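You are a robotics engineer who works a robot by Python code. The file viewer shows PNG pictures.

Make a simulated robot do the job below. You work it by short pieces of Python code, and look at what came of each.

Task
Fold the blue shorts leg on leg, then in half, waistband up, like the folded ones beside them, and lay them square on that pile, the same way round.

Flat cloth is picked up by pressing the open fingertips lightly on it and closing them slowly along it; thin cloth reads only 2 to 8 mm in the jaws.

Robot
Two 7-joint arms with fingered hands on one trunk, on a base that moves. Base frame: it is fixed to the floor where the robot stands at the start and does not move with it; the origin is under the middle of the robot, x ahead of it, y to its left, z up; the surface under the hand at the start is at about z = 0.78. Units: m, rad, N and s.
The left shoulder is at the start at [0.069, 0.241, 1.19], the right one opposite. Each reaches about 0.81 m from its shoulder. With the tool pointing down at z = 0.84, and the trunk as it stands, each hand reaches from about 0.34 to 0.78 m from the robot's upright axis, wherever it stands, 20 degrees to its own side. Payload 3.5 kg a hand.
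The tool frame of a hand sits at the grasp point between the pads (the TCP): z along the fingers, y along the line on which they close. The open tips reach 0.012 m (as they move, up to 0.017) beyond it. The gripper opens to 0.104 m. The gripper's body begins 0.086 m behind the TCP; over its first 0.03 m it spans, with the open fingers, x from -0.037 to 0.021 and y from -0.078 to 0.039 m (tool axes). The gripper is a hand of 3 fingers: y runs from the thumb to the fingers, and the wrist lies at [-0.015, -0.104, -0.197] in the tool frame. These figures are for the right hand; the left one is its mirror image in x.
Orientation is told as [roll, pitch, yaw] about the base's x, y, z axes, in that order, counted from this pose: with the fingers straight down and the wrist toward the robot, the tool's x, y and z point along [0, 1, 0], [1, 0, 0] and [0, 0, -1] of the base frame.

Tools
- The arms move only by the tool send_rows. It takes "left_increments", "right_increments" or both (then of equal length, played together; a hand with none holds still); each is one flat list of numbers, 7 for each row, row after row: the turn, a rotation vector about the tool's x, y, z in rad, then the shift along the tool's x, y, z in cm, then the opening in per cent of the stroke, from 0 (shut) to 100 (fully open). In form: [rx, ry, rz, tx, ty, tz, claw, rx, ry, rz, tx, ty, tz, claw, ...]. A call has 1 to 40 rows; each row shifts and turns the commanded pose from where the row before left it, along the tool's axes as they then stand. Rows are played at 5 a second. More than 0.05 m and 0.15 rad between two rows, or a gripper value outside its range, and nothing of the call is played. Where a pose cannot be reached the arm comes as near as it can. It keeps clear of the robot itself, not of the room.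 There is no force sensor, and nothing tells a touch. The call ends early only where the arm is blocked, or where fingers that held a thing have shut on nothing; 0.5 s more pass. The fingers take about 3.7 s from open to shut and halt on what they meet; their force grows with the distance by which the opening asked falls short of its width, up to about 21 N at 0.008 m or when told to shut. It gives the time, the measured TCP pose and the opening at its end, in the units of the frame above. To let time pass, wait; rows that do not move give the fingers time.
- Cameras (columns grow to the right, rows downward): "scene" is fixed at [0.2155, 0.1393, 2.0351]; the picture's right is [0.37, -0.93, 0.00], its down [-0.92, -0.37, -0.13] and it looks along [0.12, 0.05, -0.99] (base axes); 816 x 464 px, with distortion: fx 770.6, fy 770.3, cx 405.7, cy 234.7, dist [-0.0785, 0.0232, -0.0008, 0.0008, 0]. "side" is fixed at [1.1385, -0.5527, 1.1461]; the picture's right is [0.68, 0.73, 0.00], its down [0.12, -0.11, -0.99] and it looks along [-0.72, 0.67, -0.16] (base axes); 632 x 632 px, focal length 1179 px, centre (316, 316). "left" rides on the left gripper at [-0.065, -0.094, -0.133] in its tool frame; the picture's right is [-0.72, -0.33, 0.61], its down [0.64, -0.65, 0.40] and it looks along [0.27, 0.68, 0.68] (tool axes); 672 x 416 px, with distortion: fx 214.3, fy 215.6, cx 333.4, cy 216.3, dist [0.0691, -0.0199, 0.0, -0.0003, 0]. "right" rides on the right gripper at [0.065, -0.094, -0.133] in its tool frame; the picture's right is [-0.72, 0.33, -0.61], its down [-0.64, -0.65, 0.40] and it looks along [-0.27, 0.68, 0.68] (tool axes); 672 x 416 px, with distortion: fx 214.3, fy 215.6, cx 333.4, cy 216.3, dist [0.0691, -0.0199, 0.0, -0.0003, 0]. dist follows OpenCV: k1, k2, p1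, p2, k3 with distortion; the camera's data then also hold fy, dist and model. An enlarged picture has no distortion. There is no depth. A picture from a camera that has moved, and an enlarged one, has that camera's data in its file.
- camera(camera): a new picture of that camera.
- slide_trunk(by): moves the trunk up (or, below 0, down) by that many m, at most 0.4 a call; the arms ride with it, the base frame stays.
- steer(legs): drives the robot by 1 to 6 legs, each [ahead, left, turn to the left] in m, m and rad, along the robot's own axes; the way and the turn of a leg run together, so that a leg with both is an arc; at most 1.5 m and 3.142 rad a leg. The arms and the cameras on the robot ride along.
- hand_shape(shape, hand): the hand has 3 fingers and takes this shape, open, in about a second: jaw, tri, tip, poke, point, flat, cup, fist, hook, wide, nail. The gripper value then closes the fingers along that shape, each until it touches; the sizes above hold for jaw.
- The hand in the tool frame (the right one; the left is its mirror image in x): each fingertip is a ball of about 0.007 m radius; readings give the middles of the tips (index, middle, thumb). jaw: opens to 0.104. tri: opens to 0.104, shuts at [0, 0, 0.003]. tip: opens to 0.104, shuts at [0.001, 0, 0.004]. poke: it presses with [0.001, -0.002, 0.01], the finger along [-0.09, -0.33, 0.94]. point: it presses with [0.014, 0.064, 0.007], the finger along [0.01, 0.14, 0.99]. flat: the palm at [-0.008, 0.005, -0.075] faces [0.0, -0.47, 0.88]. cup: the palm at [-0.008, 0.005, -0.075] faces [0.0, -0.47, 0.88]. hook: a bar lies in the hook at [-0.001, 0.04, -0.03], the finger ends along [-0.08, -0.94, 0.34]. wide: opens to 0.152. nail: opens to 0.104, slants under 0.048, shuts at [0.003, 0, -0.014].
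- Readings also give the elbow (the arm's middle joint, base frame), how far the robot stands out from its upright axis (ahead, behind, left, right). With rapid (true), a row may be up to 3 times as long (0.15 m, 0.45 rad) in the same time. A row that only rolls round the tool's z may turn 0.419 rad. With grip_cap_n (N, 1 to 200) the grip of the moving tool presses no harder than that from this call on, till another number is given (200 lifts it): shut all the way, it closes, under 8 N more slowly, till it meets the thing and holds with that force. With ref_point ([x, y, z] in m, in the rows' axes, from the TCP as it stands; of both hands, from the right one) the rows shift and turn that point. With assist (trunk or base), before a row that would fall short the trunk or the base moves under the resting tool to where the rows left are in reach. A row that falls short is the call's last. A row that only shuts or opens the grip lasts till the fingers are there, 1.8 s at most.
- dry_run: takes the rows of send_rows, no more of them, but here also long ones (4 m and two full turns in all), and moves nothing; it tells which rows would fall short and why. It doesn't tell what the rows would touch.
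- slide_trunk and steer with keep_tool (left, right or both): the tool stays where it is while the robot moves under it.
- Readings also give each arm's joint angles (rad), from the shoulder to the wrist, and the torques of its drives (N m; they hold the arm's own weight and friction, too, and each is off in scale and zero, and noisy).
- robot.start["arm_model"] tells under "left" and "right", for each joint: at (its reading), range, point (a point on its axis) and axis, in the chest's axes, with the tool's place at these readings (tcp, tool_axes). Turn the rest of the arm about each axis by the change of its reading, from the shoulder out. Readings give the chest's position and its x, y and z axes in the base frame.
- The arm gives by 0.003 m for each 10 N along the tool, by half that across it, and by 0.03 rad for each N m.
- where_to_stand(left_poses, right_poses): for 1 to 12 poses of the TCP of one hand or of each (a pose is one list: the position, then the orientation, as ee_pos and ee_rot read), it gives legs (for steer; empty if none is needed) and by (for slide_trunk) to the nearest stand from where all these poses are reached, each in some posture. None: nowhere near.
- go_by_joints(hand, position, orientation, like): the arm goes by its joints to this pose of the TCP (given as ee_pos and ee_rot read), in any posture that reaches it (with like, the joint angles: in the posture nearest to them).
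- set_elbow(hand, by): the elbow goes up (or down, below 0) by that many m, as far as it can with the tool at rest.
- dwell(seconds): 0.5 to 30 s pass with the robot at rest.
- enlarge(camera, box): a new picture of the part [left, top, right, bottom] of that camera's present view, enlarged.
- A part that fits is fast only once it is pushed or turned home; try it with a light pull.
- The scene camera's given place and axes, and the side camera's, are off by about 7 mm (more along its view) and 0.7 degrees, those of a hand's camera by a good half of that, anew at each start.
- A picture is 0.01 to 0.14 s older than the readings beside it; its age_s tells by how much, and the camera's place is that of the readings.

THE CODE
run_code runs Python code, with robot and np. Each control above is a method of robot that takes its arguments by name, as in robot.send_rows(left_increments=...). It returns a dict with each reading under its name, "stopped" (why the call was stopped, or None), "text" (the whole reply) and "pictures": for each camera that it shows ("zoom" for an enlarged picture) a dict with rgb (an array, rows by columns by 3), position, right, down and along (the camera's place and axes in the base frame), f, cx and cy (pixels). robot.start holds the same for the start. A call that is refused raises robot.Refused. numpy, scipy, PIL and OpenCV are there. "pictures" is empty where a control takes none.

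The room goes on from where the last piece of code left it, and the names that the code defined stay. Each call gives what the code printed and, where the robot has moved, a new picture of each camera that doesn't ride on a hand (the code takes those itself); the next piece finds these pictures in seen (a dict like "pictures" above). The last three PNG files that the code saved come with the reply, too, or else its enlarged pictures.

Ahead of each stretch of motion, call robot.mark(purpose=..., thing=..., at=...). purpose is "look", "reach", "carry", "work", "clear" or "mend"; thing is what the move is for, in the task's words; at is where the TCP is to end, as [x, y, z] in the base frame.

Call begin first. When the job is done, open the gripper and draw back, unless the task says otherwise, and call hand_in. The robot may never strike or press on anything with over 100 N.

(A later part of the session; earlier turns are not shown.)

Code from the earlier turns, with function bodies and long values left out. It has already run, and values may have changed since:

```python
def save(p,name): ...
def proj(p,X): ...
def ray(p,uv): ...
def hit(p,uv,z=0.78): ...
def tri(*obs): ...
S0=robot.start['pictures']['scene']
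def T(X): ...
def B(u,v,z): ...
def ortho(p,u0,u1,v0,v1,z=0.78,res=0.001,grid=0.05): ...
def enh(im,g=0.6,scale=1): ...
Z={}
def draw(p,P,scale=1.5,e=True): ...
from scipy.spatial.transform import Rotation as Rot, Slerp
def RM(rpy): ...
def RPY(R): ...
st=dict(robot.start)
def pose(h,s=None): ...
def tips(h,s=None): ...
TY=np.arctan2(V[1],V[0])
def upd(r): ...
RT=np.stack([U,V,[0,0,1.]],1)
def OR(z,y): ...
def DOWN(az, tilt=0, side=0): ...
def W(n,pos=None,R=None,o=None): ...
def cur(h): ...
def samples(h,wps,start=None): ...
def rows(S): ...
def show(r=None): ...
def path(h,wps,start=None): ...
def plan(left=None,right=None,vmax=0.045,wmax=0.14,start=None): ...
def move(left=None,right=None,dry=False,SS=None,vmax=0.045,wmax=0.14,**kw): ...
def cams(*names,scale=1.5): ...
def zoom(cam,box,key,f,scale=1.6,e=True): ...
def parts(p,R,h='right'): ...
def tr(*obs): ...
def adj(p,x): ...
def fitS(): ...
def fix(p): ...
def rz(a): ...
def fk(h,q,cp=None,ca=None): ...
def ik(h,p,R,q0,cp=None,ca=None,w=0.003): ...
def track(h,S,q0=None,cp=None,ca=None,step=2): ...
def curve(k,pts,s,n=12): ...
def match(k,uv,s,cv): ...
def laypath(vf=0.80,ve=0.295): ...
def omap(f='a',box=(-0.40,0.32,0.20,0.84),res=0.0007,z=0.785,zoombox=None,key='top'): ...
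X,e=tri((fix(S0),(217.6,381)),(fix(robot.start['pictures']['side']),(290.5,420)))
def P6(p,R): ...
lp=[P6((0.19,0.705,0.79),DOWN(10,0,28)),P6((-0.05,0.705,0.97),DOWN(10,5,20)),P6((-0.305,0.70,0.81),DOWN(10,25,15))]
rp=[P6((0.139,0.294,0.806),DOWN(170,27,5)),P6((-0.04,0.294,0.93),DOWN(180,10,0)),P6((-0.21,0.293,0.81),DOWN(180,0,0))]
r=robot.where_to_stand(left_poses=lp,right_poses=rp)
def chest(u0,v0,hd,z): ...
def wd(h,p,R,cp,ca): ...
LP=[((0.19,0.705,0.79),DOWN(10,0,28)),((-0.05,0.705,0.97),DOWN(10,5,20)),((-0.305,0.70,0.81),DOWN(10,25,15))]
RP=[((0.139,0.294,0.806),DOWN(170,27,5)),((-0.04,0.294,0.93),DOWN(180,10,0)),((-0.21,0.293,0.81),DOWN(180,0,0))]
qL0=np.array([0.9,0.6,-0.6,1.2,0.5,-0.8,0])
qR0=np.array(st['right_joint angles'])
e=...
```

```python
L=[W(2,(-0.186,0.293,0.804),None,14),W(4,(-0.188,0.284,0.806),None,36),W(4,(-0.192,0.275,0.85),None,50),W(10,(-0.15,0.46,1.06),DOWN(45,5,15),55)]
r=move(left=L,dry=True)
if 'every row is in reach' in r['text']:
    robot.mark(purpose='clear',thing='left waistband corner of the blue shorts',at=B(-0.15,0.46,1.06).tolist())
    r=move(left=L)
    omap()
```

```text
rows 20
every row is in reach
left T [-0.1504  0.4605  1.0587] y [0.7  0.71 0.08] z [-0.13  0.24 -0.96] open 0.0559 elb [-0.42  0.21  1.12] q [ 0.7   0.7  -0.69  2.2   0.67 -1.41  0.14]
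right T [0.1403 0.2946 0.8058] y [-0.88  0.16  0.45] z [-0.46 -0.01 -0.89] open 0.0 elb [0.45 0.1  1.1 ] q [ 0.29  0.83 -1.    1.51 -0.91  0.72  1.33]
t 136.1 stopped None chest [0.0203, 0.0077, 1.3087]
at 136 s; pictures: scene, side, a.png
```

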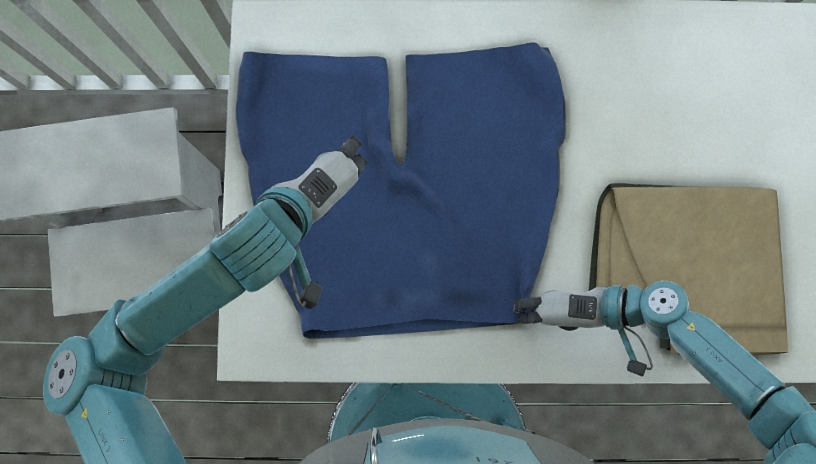

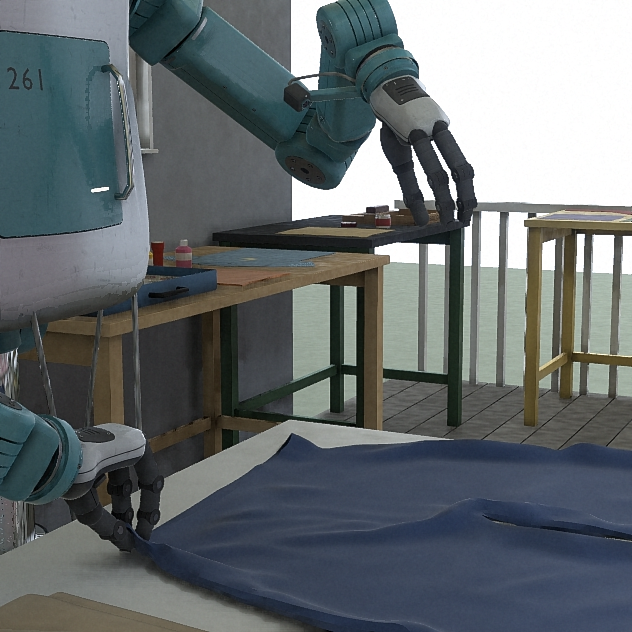

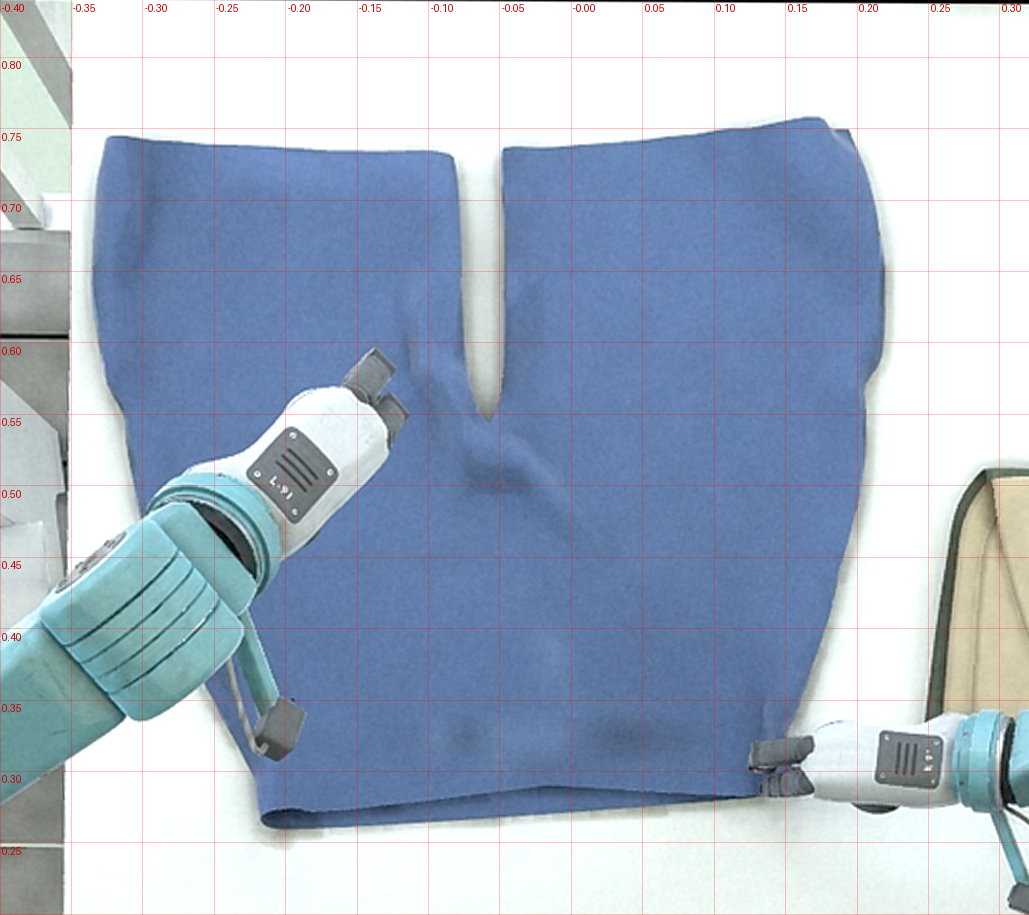

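```python
robot.mark(purpose='reach',thing='right hem corner of the blue shorts',at=B(0.19,0.705,0.795).tolist())
r=upd(robot.steer(legs=[[0.012,0.034,-0.494]],keep_tool='right')); print(r['stopped'],r['robot x, y, heading'],T(np.r_[r['robot x, y, heading'][:2],0]),np.degrees(r['robot x, y, heading'][2]-TY)); show()
if not r['stopped']:
    r=upd(robot.slide_trunk(by=-0.115,keep_tool='right')); print(r['stopped'],r['chest axes']); show()
```

```text
None [0.0041, 0.0334, -0.115] [-0.02954548  0.01610698  0.        ] -28.18811394142491
left T [0.0527 0.4965 1.0587] y [0.95 0.3  0.08] z [-0.01  0.27 -0.96] open 0.0559 elb [-0.3   0.4   1.12] q [ 0.69  0.7  -0.69  2.21  0.67 -1.4   0.14]
right T [0.1389 0.295  0.8059] y [-0.88  0.15  0.46] z [-0.46 -0.01 -0.89] open 0.0 elb [0.36 0.06 1.08] q [ 0.67  0.36 -1.23  1.05 -1.07  1.11  1.34]
t 140.5 stopped None chest [0.0286, 0.0305, 1.3088]
None [[0.9839, -0.115, -0.1368], [0.1161, 0.9932, 0.0], [0.1359, -0.0159, 0.9906]]
left T [0.0526 0.4971 0.9443] y [0.95 0.3  0.08] z [-0.    0.27 -0.96] open 0.0559 elb [-0.3   0.41  1.  ] q [ 0.71  0.71 -0.66  2.31  0.64 -1.45  0.18]
right T [0.1389 0.2957 0.8073] y [-0.88  0.15  0.46] z [-0.46 -0.01 -0.89] open 0.0 elb [0.43 0.05 1.  ] q [ 0.82  0.62 -1.23  1.66 -1.15  0.98  1.78]
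t 142.8 stopped None chest [0.0562, 0.0278, 1.1943]
at 143 s; pictures: scene, side
```

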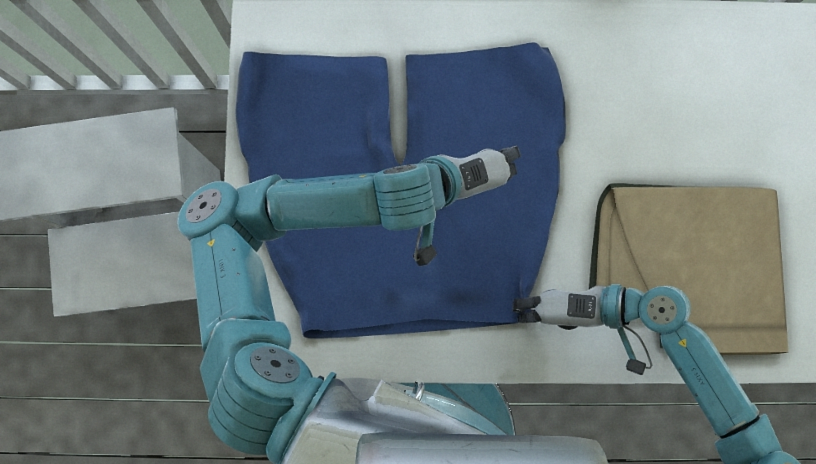

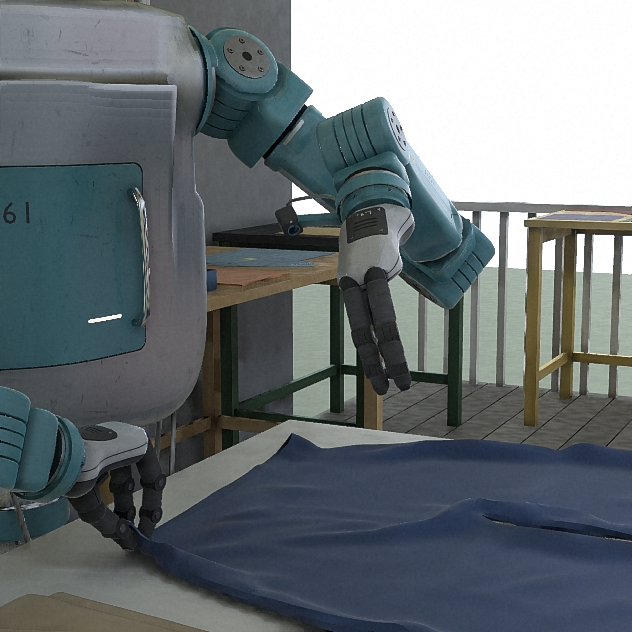

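```python
Rp=DOWN(12,0,28); gp=np.array([0.199,0.702,0.792])
def foldpath(l0,r0,Rl0,Rr0,le,re,Rle,Rre,hl=0.19,hr=0.115,N=(5,5,5,5,5,4)):
    L=[];Rr=[];th=np.cumsum(N)/sum(N)*np.pi
    sl=Slerp([0,1],Rot.from_matrix([Rl0,Rle]));sr=Slerp([0,1],Rot.from_matrix([Rr0,Rre]))
    for n,t in zip(N,th):
        s=(1-np.cos(t))/2
        L.append(W(n,np.array(l0)*(1-s)+np.array(le)*s+[0,0,hl*np.sin(t)],sl(s).as_matrix()))
        Rr.append(W(n,np.array(r0)*(1-s)+np.array(re)*s+[0,0,hr*np.sin(t)],sr(s).as_matrix()))
    return L,Rr
L0=[W(10,gp+[0,-0.012,0.035],Rp,42),W(4,gp)]
for Rle,Rre in[(DOWN(0,5,25),DOWN(180,18,0)),(DOWN(0,15,28),DOWN(178,8,0))]:
    L,Rr=foldpath(gp,T(st['right_ee_pos']),Rp,pose('right')[1],(-0.305,0.69,0.812),(-0.195,0.278,0.812),Rle,Rre)
    r=move(L0+L,[W(14)]+Rr,dry=True)
```

```text
rows 43
right hand would fall short: row 32, 33, 34, 35, 36, 37, 38, 39, 40 (row 32: the arm would meet the robot's body; short by 0.017 m and 0.017 rad; another posture of the arm reaches the last pose; with assist the robot looks for a place from which the rows are in reach)
rows 43
right hand would fall short: row 30, 31, 32, 33, 34, 35, 36, 37, 38, 39, 40 (row 30: the arm would meet the robot's body; short by 0.016 m and 0.017 rad; another posture of the arm reaches the last pose; with assist the robot looks for a place from which the rows are in reach)
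at 143 s; pictures: scene, side
```

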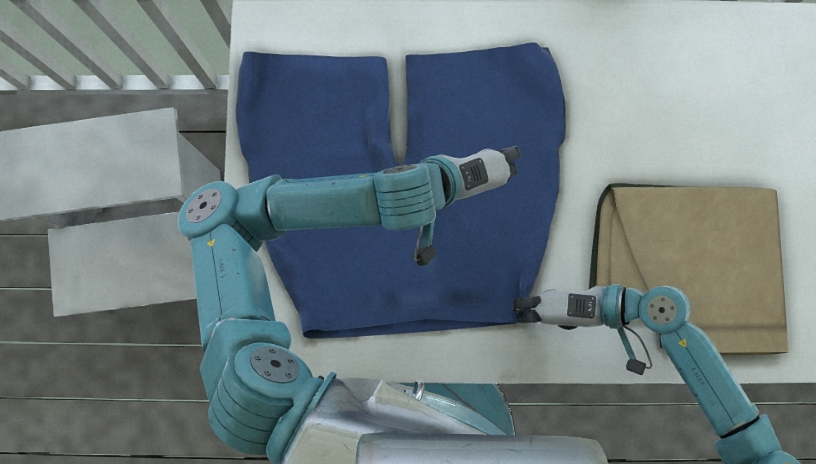

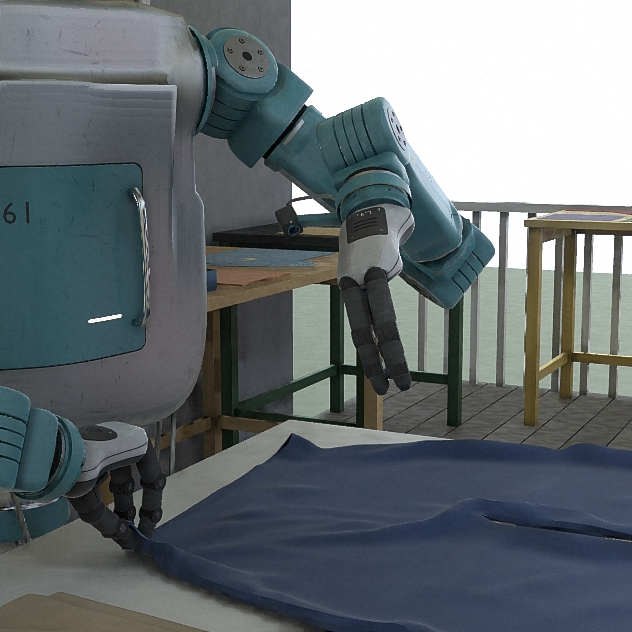

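```python
robot.mark(purpose='reach',thing='right hem corner of the blue shorts',at=B(*gp).tolist())
r=move(left=[W(11,gp+[0,-0.008,0.022],Rp,42)])
print(T(tips('left')).round(4))
zoom('left',[260,170,480,360],'l2','a',1.8)
zoom('scene',[490,30,620,130],'c2','b',1.3)
```

```text
left T [0.1984 0.6939 0.8128] y [0.98 0.21 0.  ] z [-0.1   0.46 -0.88] open 0.0437 elb [-0.11  0.43  1.03] q [ 1.07  0.16 -0.89  0.87  0.55 -0.76 -0.43]
right T [0.1385 0.2956 0.8066] y [-0.88  0.15  0.46] z [-0.46 -0.01 -0.89] open 0.0 elb [0.43 0.05 0.99] q [ 0.82  0.61 -1.23  1.66 -1.15  0.98  1.77]
t 145.5 stopped None chest [0.0563, 0.0278, 1.1943]
[[0.2276 0.6963 0.8068]
 [0.2241 0.711  0.8146]
 [0.1684 0.6889 0.8097]]
at 145 s; pictures: scene, side, a.png, b.png
```

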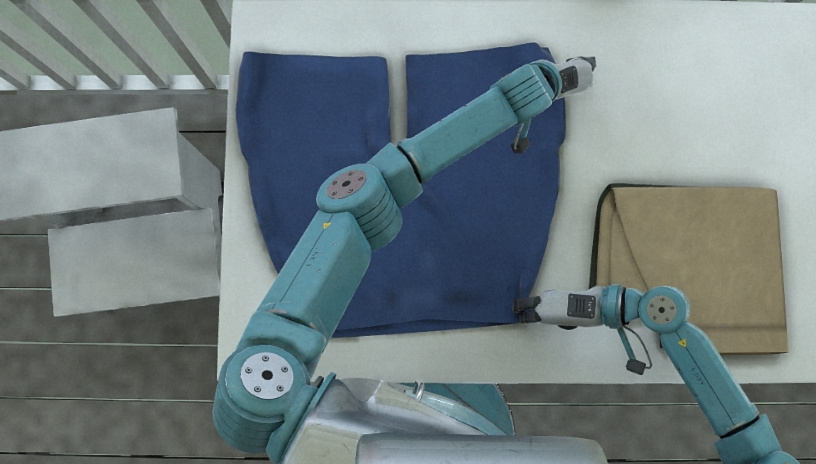

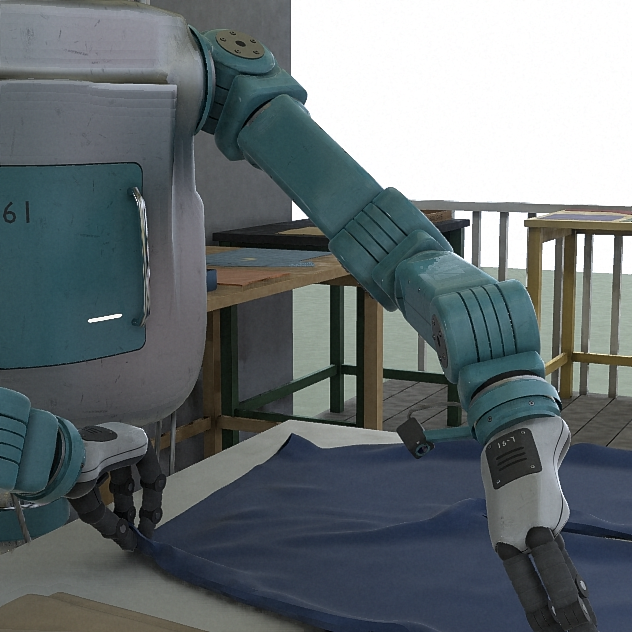

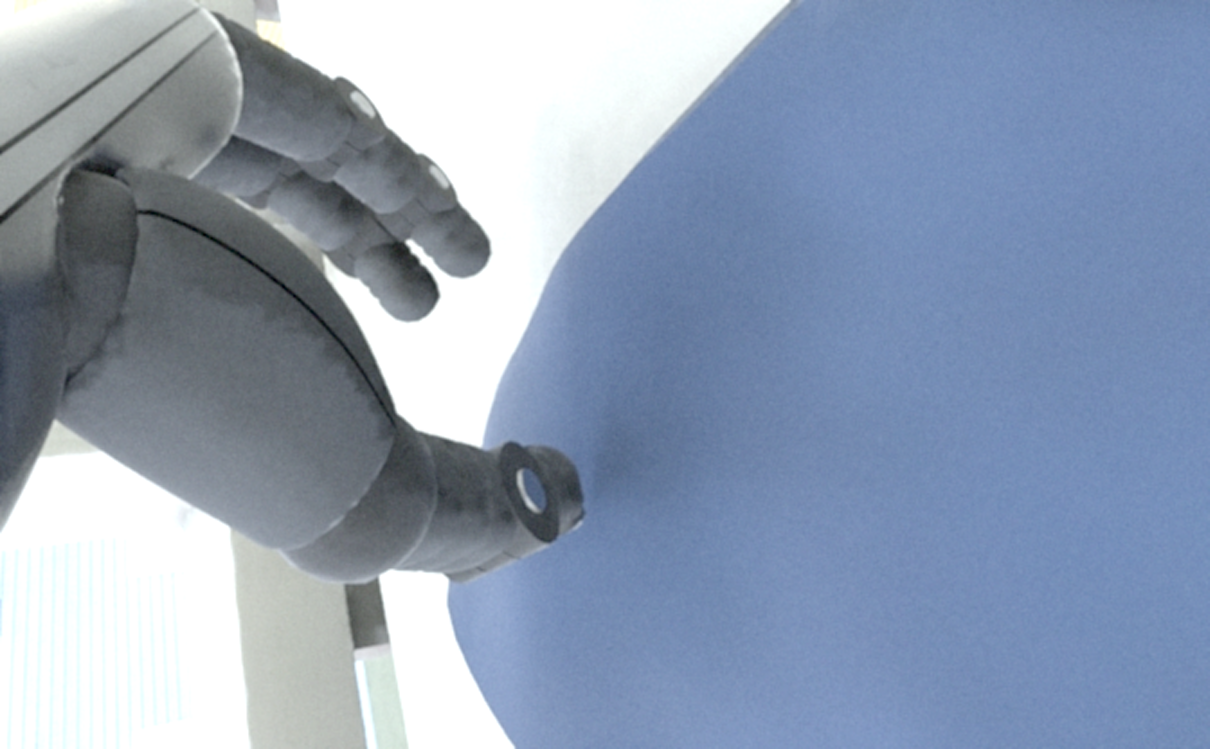

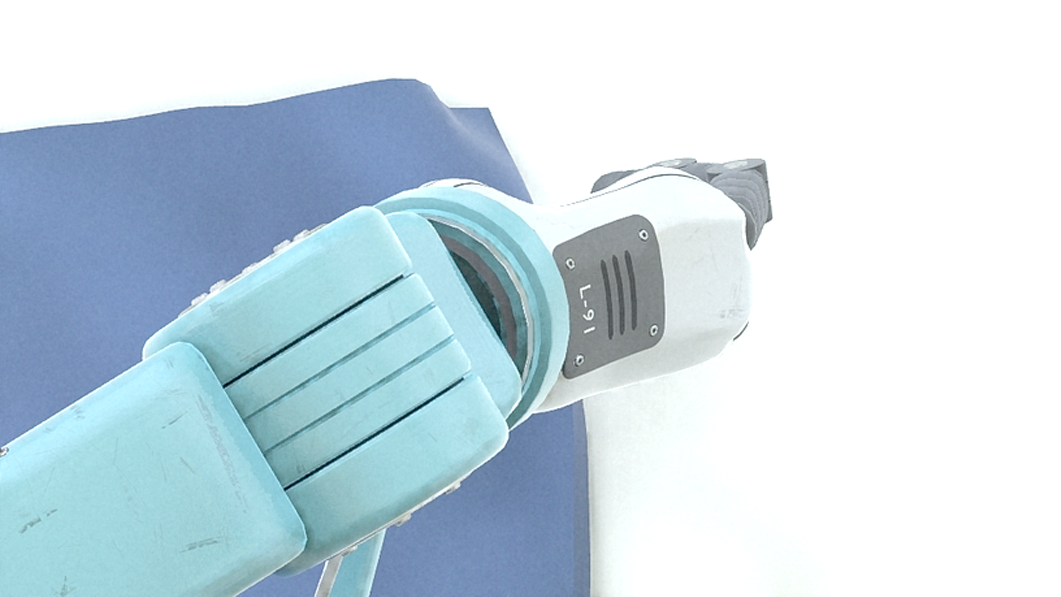

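```python
r=move(left=[W(5,(0.199,0.704,0.7915),Rp,42)])
print(T(tips('left')).round(4),st['left_joint torques'])
zoom('left',[280,190,420,330],'l2','a',1.5)
```

```text
left T [0.1998 0.7037 0.7945] y [0.98 0.21 0.  ] z [-0.09  0.46 -0.88] open 0.0437 elb [-0.09  0.43  1.03] q [ 1.1   0.1  -0.89  0.7   0.6  -0.65 -0.52]
right T [0.1386 0.2951 0.8068] y [-0.88  0.15  0.46] z [-0.46 -0.01 -0.89] open 0.0 elb [0.43 0.05 0.99] q [ 0.82  0.61 -1.24  1.66 -1.15  0.98  1.77]
t 146.6 stopped None chest [0.0556, 0.0277, 1.1945]
[[0.2281 0.7059 0.7887]
 [0.2254 0.7208 0.7964]
 [0.1699 0.6987 0.7912]] [13.47, -0.27, 2.37, 2.43, -0.05, 0.42, 0.05]
at 147 s; pictures: scene, side, a.png
```

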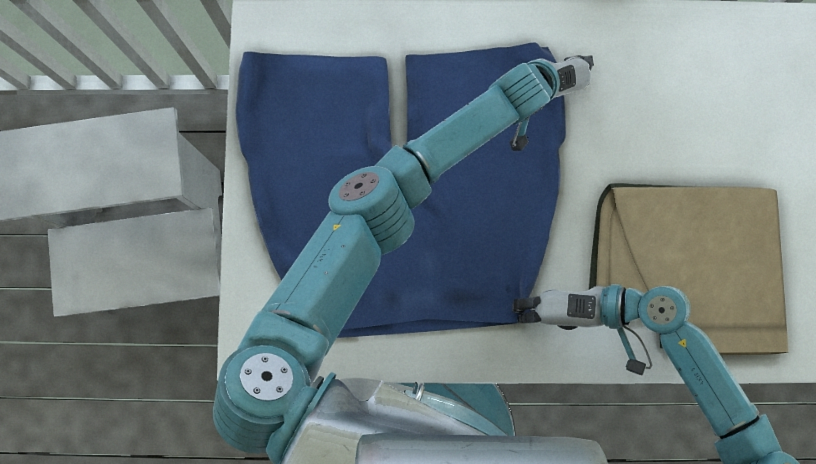

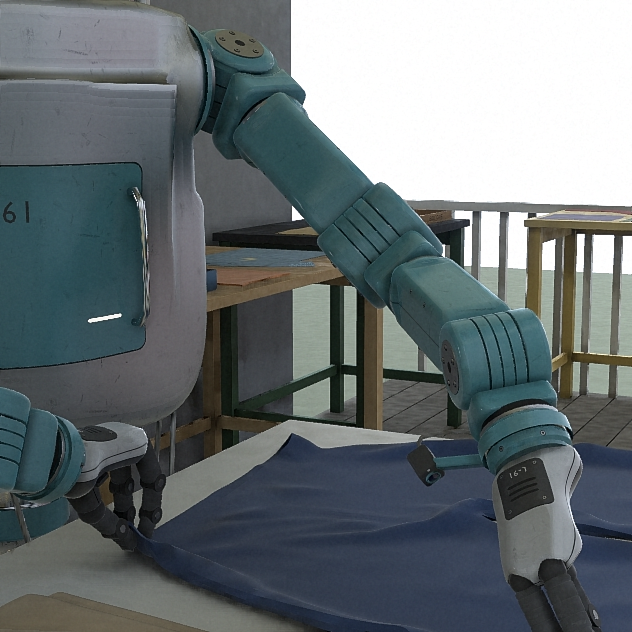

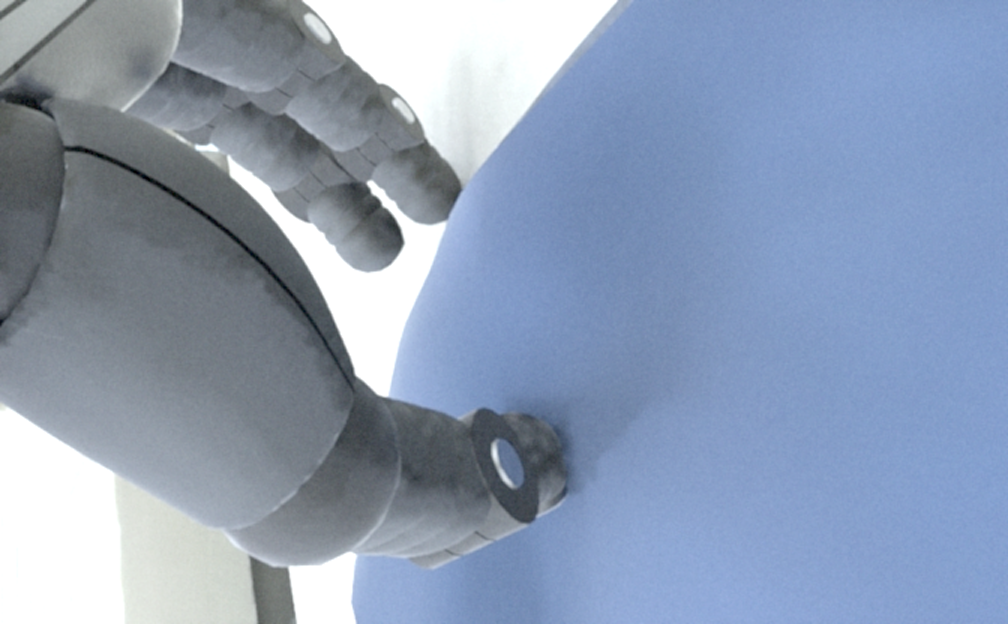

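```python
p0=T(st['left_ee_pos'])
r=move(left=[W(8,p0+[-0.012,-0.0025,-0.0003],None,0),W(2)])
print(st['left_fingertips'])
zoom('left',[280,190,420,330],'l2','a',1.8)
zoom('scene',[490,30,620,130],'c2','b',1.3)
```

```text
left T [0.1877 0.7016 0.7945] y [0.98 0.21 0.  ] z [-0.09  0.46 -0.88] open 0.0083 elb [-0.11  0.43  1.02] q [ 1.06  0.16 -0.89  0.81  0.58 -0.69 -0.48]
right T [0.1385 0.2953 0.8066] y [-0.88  0.15  0.46] z [-0.46 -0.01 -0.89] open 0.0 elb [0.43 0.05 0.99] q [ 0.82  0.61 -1.23  1.66 -1.15  0.98  1.77]
t 149.3 stopped None chest [0.0559, 0.0277, 1.1944]
[[-0.006, 0.0093, 0.0035], [0.0115, 0.0086, 0.0021], [-0.002, -0.0041, 0.0004]]
at 149 s; pictures: scene, side, a.png, b.png
```

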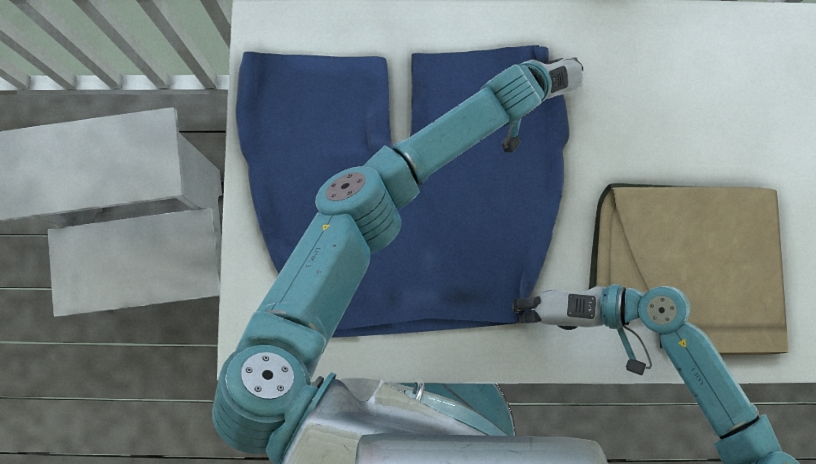

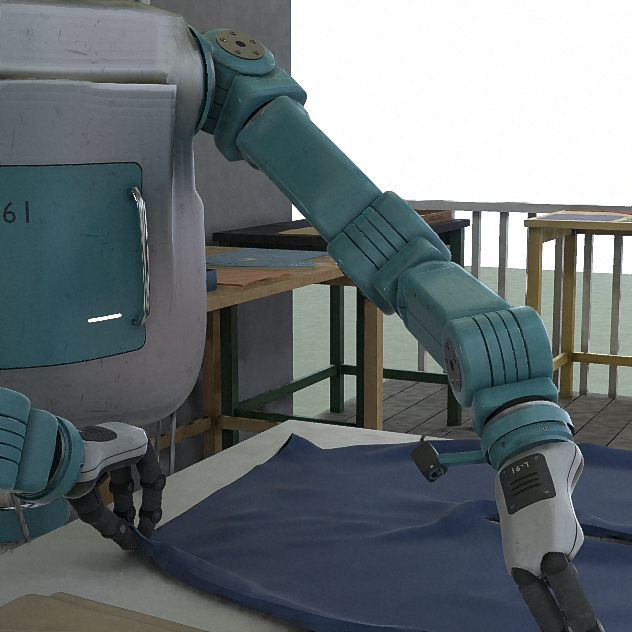

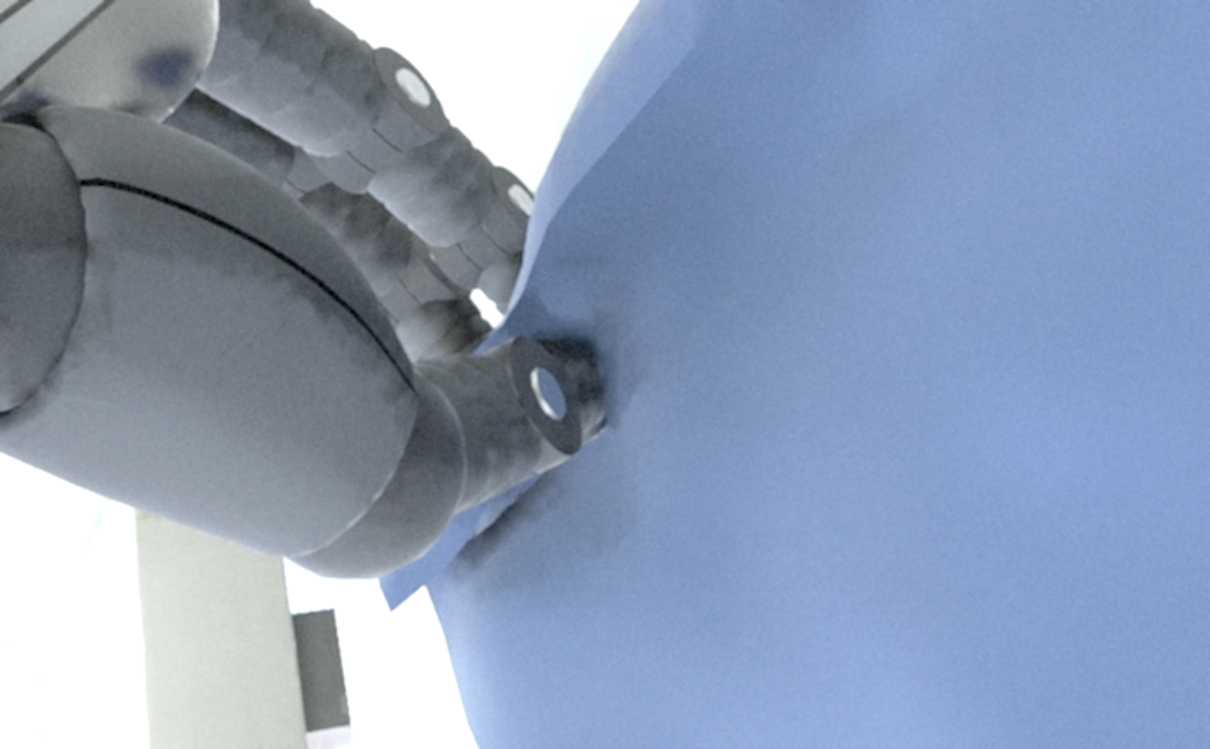

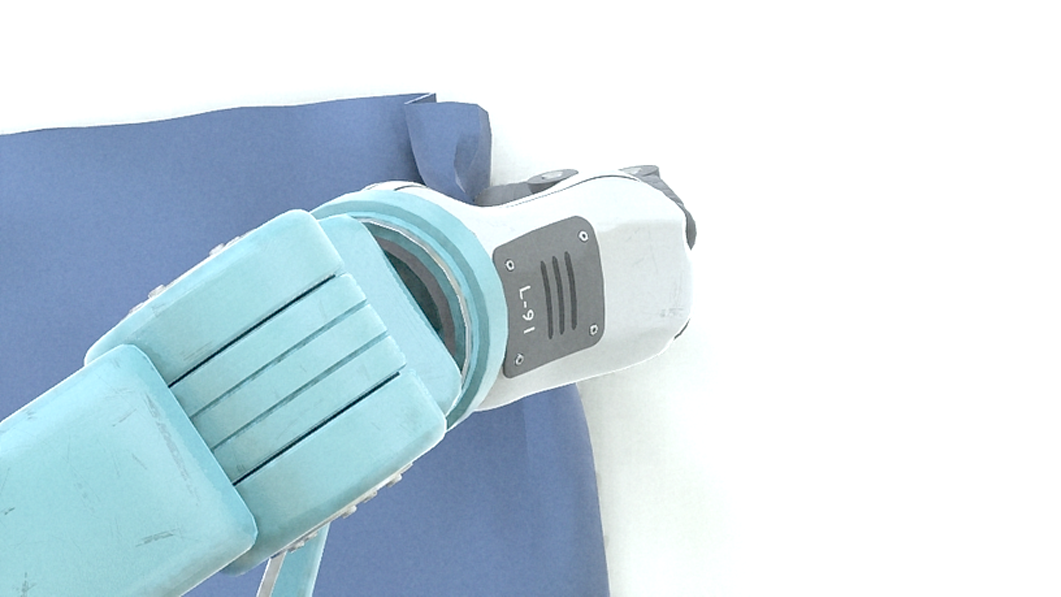

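```python
l0=T(st['left_ee_pos']);r0=T(st['right_ee_pos']);Rl0=pose('left')[1];Rr0=pose('right')[1]
la=np.array([-0.06,0.694,0.98]);ra=np.array([-0.03,0.290,0.92])
Rla=DOWN(6,0,24);Rra=DOWN(188,8,0)
def half(p0,p1,R0_,R1_,up=True,N=(4,4,4,4)):
    out=[];sl=Slerp([0,1],Rot.from_matrix([R0_,R1_]))
    for n,s in zip(N,(0.12,0.42,0.75,1.0) if up else (0.25,0.58,0.88,1.0)):
        p=p0*(1-s)+p1*s
        p[2]=p0[2]+(p1[2]-p0[2])*(np.sin(s*np.pi/2)**0.85 if up else 1-np.cos(s*np.pi/2)**0.9 if s<1 else 1)
        out.append(W(n,p,sl(s).as_matrix()))
    return out
L=half(l0,la,Rl0,Rla);Rr=half(r0,ra,Rr0,Rra)
r=move(L,Rr,dry=True)
if 'every row is in reach' in r['text']:
    robot.mark(purpose='work',thing='fold the blue shorts leg on leg',at=B(-0.303,0.686,0.812).tolist())
    r=move(L,Rr)
    cams('left','right')
```

```text
rows 16
every row is in reach
left T [-0.059   0.6949  0.9781] y [ 0.99  0.11 -0.  ] z [-0.05  0.4  -0.92] open 0.004 elb [-0.35  0.44  1.08] q [ 0.94  0.99 -0.58  1.69  1.23 -1.15 -0.67]
right T [-0.0301  0.2901  0.9202] y [-0.98 -0.13  0.14] z [-0.14 -0.02 -0.99] open 0.0 elb [0.35 0.2  1.06] q [ 1.25  0.11 -1.47  1.89 -1.6   1.06  2.59]
t 153.0 stopped None chest [0.0563, 0.0278, 1.1946]
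at 154 s; pictures: scene, side, a.png, b.png
```

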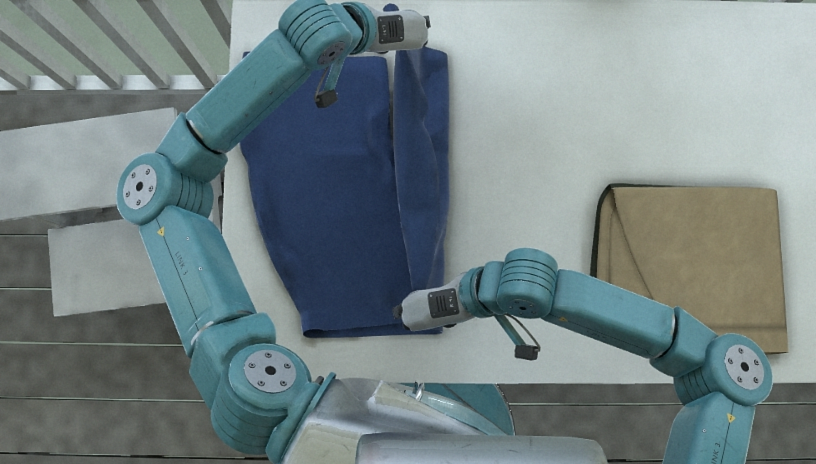

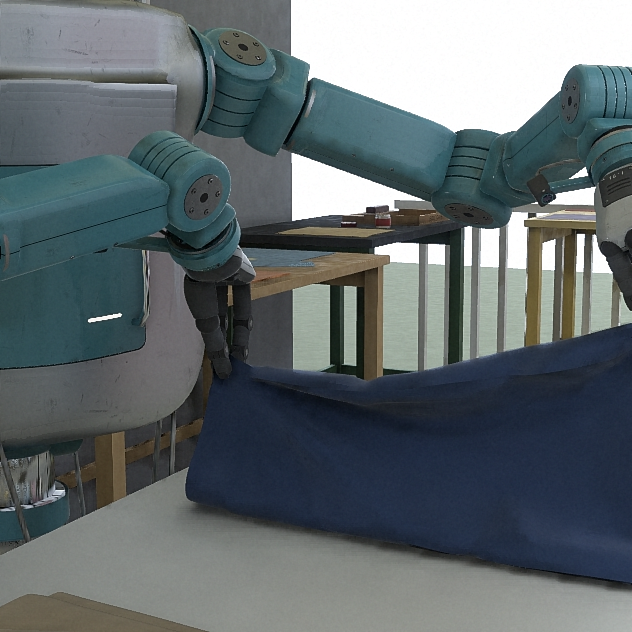

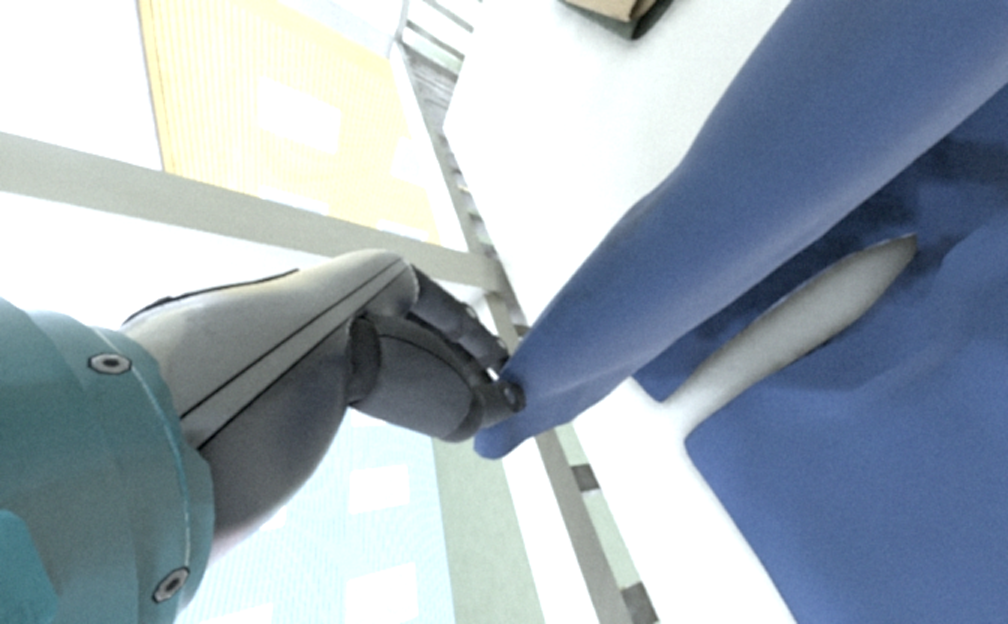

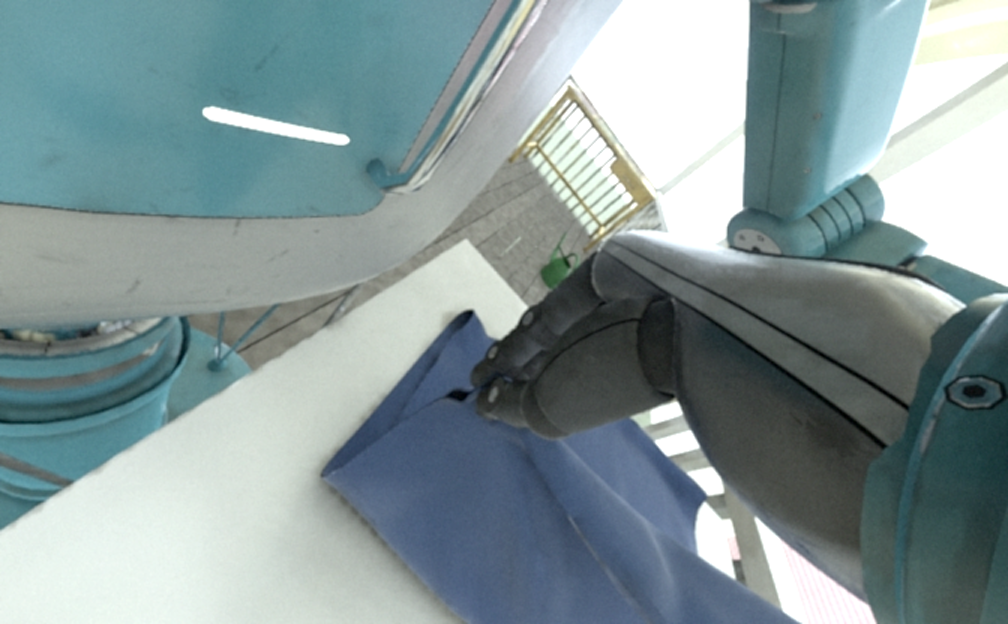

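```python
r=upd(robot.steer(legs=[[-0.044,0.080,0.33]],keep_tool='both')); print(r['stopped'],r['robot x, y, heading'],T(np.r_[r['robot x, y, heading'][:2],0]),np.degrees(r['robot x, y, heading'][2]-TY)); show()
le=np.array([-0.300,0.686,0.822]);re=np.array([-0.196,0.281,0.818])
Rle=DOWN(0,15,26);Rre=DOWN(192,-8,0)
L=half(T(st['left_ee_pos']),le,pose('left')[1],Rle,False);Rr=half(T(st['right_ee_pos']),re,pose('right')[1],Rre,False)
print([T(w[1]).round(3) for w in L])
r=move(L,Rr,dry=True)
```

```text
None [-0.0365, 0.1143, 0.215] [-0.11971013  0.00813791  0.        ] -9.280506702107742
left T [-0.0622  0.6956  0.9784] y [ 0.99  0.11 -0.01] z [-0.05  0.4  -0.91] open 0.004 elb [-0.32  0.4   1.11] q [ 1.36  0.14 -0.84  0.94  1.05 -1.13 -0.9 ]
right T [-0.0317  0.2909  0.9199] y [-0.98 -0.14  0.14] z [-0.14 -0.02 -0.99] open 0.0 elb [0.35 0.21 1.08] q [ 1.18  0.77 -1.33  2.23 -1.55  1.    2.56]
t 157.0 stopped None chest [0.008, 0.122, 1.1946]
[array([-0.122,  0.693,  0.968]), array([-0.2  ,  0.69 ,  0.923]), array([-0.271,  0.687,  0.857]), array([-0.3  ,  0.686,  0.822])]
rows 16
every row is in reach
at 157 s; pictures: scene, side
```

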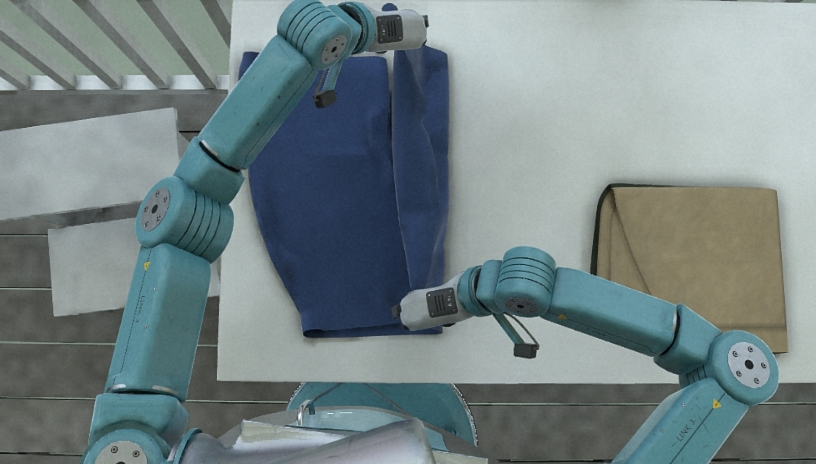

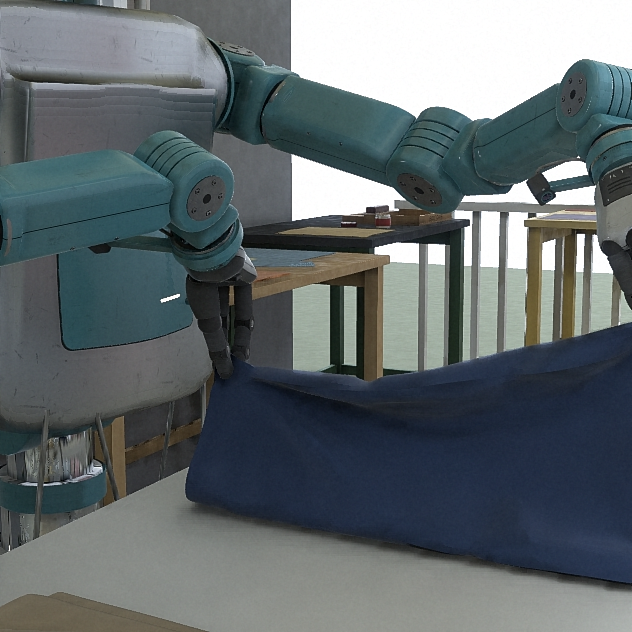

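```python
le=np.array([-0.295,0.689,0.828]);re=np.array([-0.192,0.281,0.822])
L=half(T(st['left_ee_pos']),le,pose('left')[1],Rle,False,(5,4,4,4));Rr=half(T(st['right_ee_pos']),re,pose('right')[1],Rre,False,(5,4,4,4))
robot.mark(purpose='work',thing='fold the blue shorts leg on leg',at=B(*le).tolist())
r=move(L,Rr)
omap('c',box=(-0.42,0.08,0.20,0.82),res=0.0006,z=0.795)
cams('left','right')
```

```text
left T [-0.2954  0.6887  0.8283] y [ 0.96 -0.    0.27] z [ 0.24  0.43 -0.87] open 0.004 elb [-0.45  0.34  1.02] q [ 0.94  0.51 -0.44  0.77  1.64 -1.11 -1.89]
right T [-0.1923  0.2809  0.8229] y [-0.97 -0.2  -0.14] z [ 0.14  0.03 -0.99] open 0.0 elb [0.16 0.29 1.03] q [ 1.17  0.05 -1.62  1.79 -2.01  1.12  2.92]
t 161.1 stopped None chest [0.0076, 0.1222, 1.1949]
at 161 s; pictures: scene, side, c.png, a.png, b.png
```

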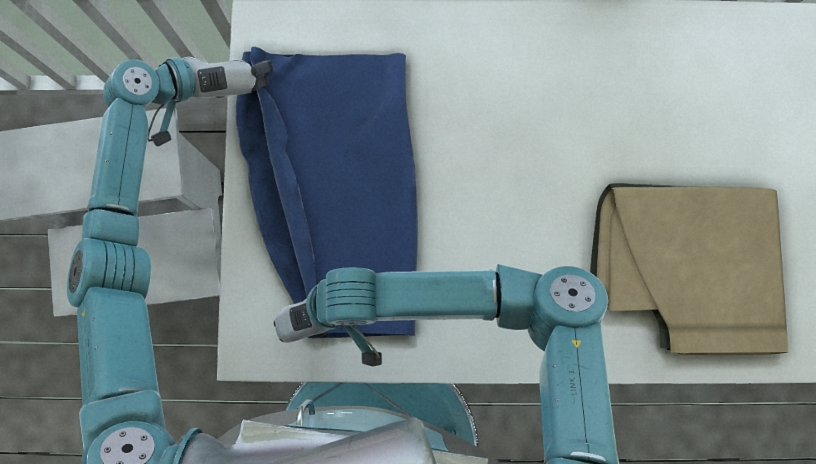

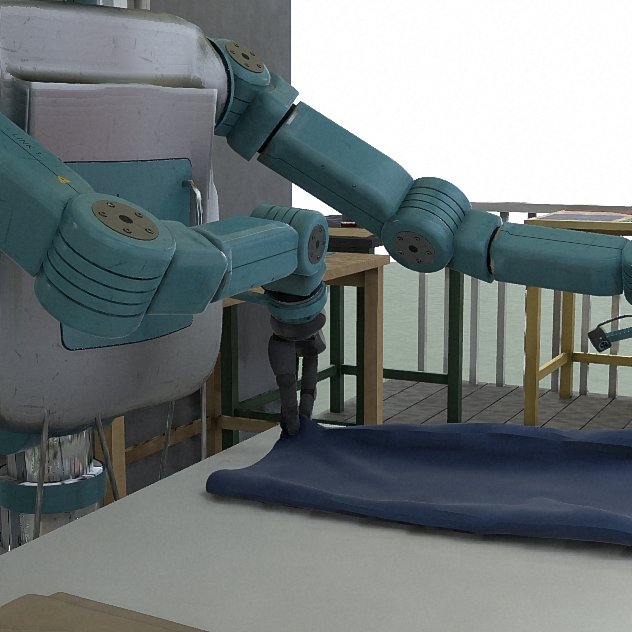

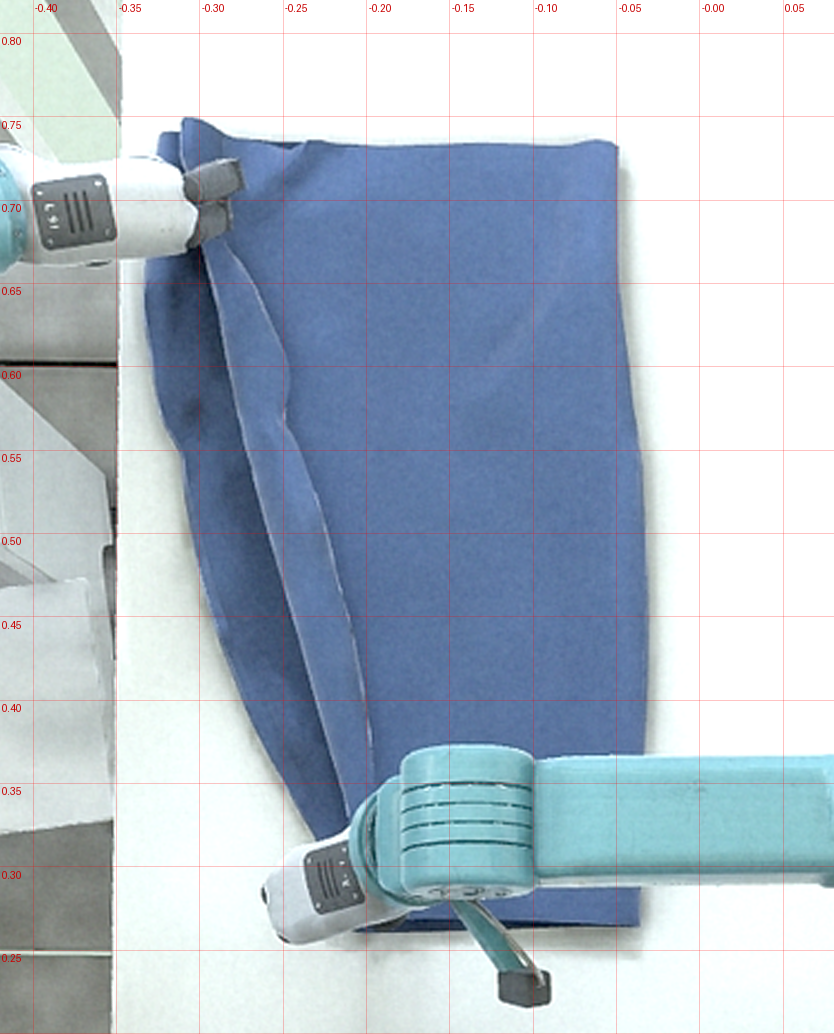

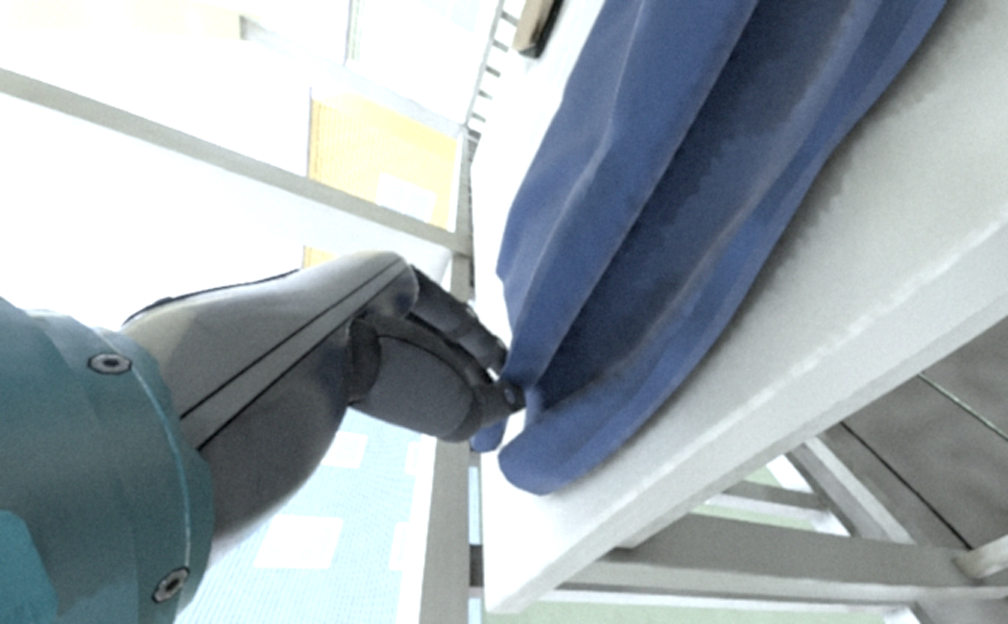

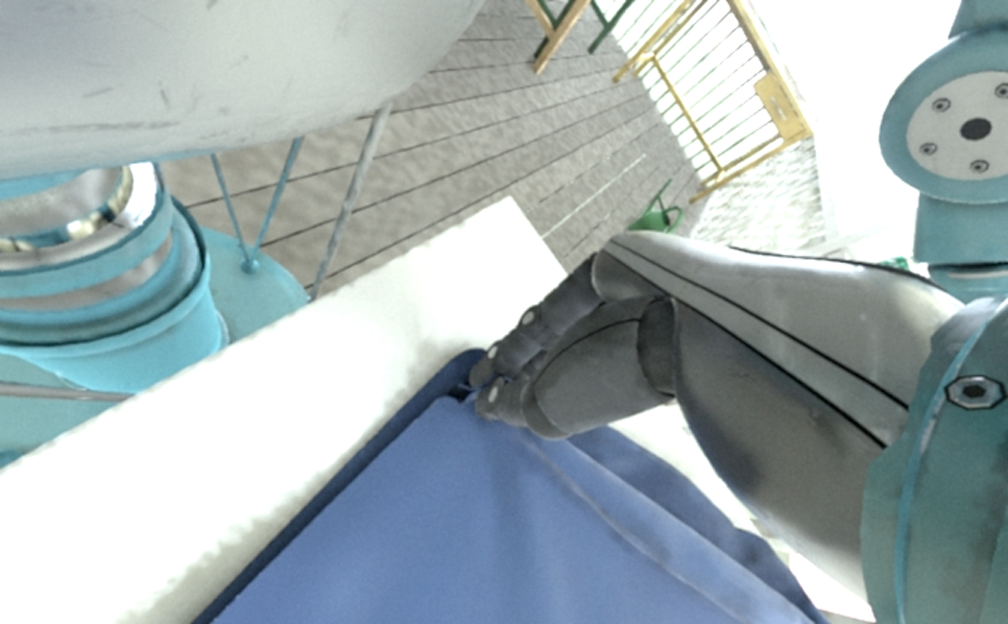

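```python
for Rl_,Rr_ in[(DOWN(8,40,28),DOWN(200,-25,0)),(DOWN(12,35,28),DOWN(205,-18,0))]:
    L=[W(7,(-0.314,0.682,0.818),Rl_)];Rr=[W(7,(-0.199,0.282,0.814),Rr_)]
    print(parts((-0.314,0.682,0.818),Rl_,'left'))
    r=move(L,Rr,dry=True)
    if 'every row is in reach' in r['text']:
        r=move(L,Rr)
        omap('c',box=(-0.42,0.08,0.20,0.82),res=0.0006,z=0.795)
        cams('left','right')
        break
```

```text
{'wrist': array([-0.497,  0.576,  0.89 ]), 'cam': array([-0.424,  0.546,  0.824])}
rows 7
every row is in reach
left T [-0.3129  0.6823  0.8185] y [0.76 0.11 0.64] z [ 0.49  0.55 -0.68] open 0.004 elb [-0.44  0.32  1.  ] q [ 0.83  0.44 -0.13  0.53  1.97 -1.18 -2.22]
right T [-0.1991  0.2813  0.8139] y [-0.85 -0.31 -0.42] z [ 0.39  0.15 -0.91] open 0.0 elb [0.09 0.28 1.03] q [ 1.1  -0.18 -1.59  1.6  -2.11  1.47  2.82]
t 163.1 stopped None chest [0.0075, 0.1219, 1.195]
at 163 s; pictures: scene, side, c.png, a.png, b.png
```

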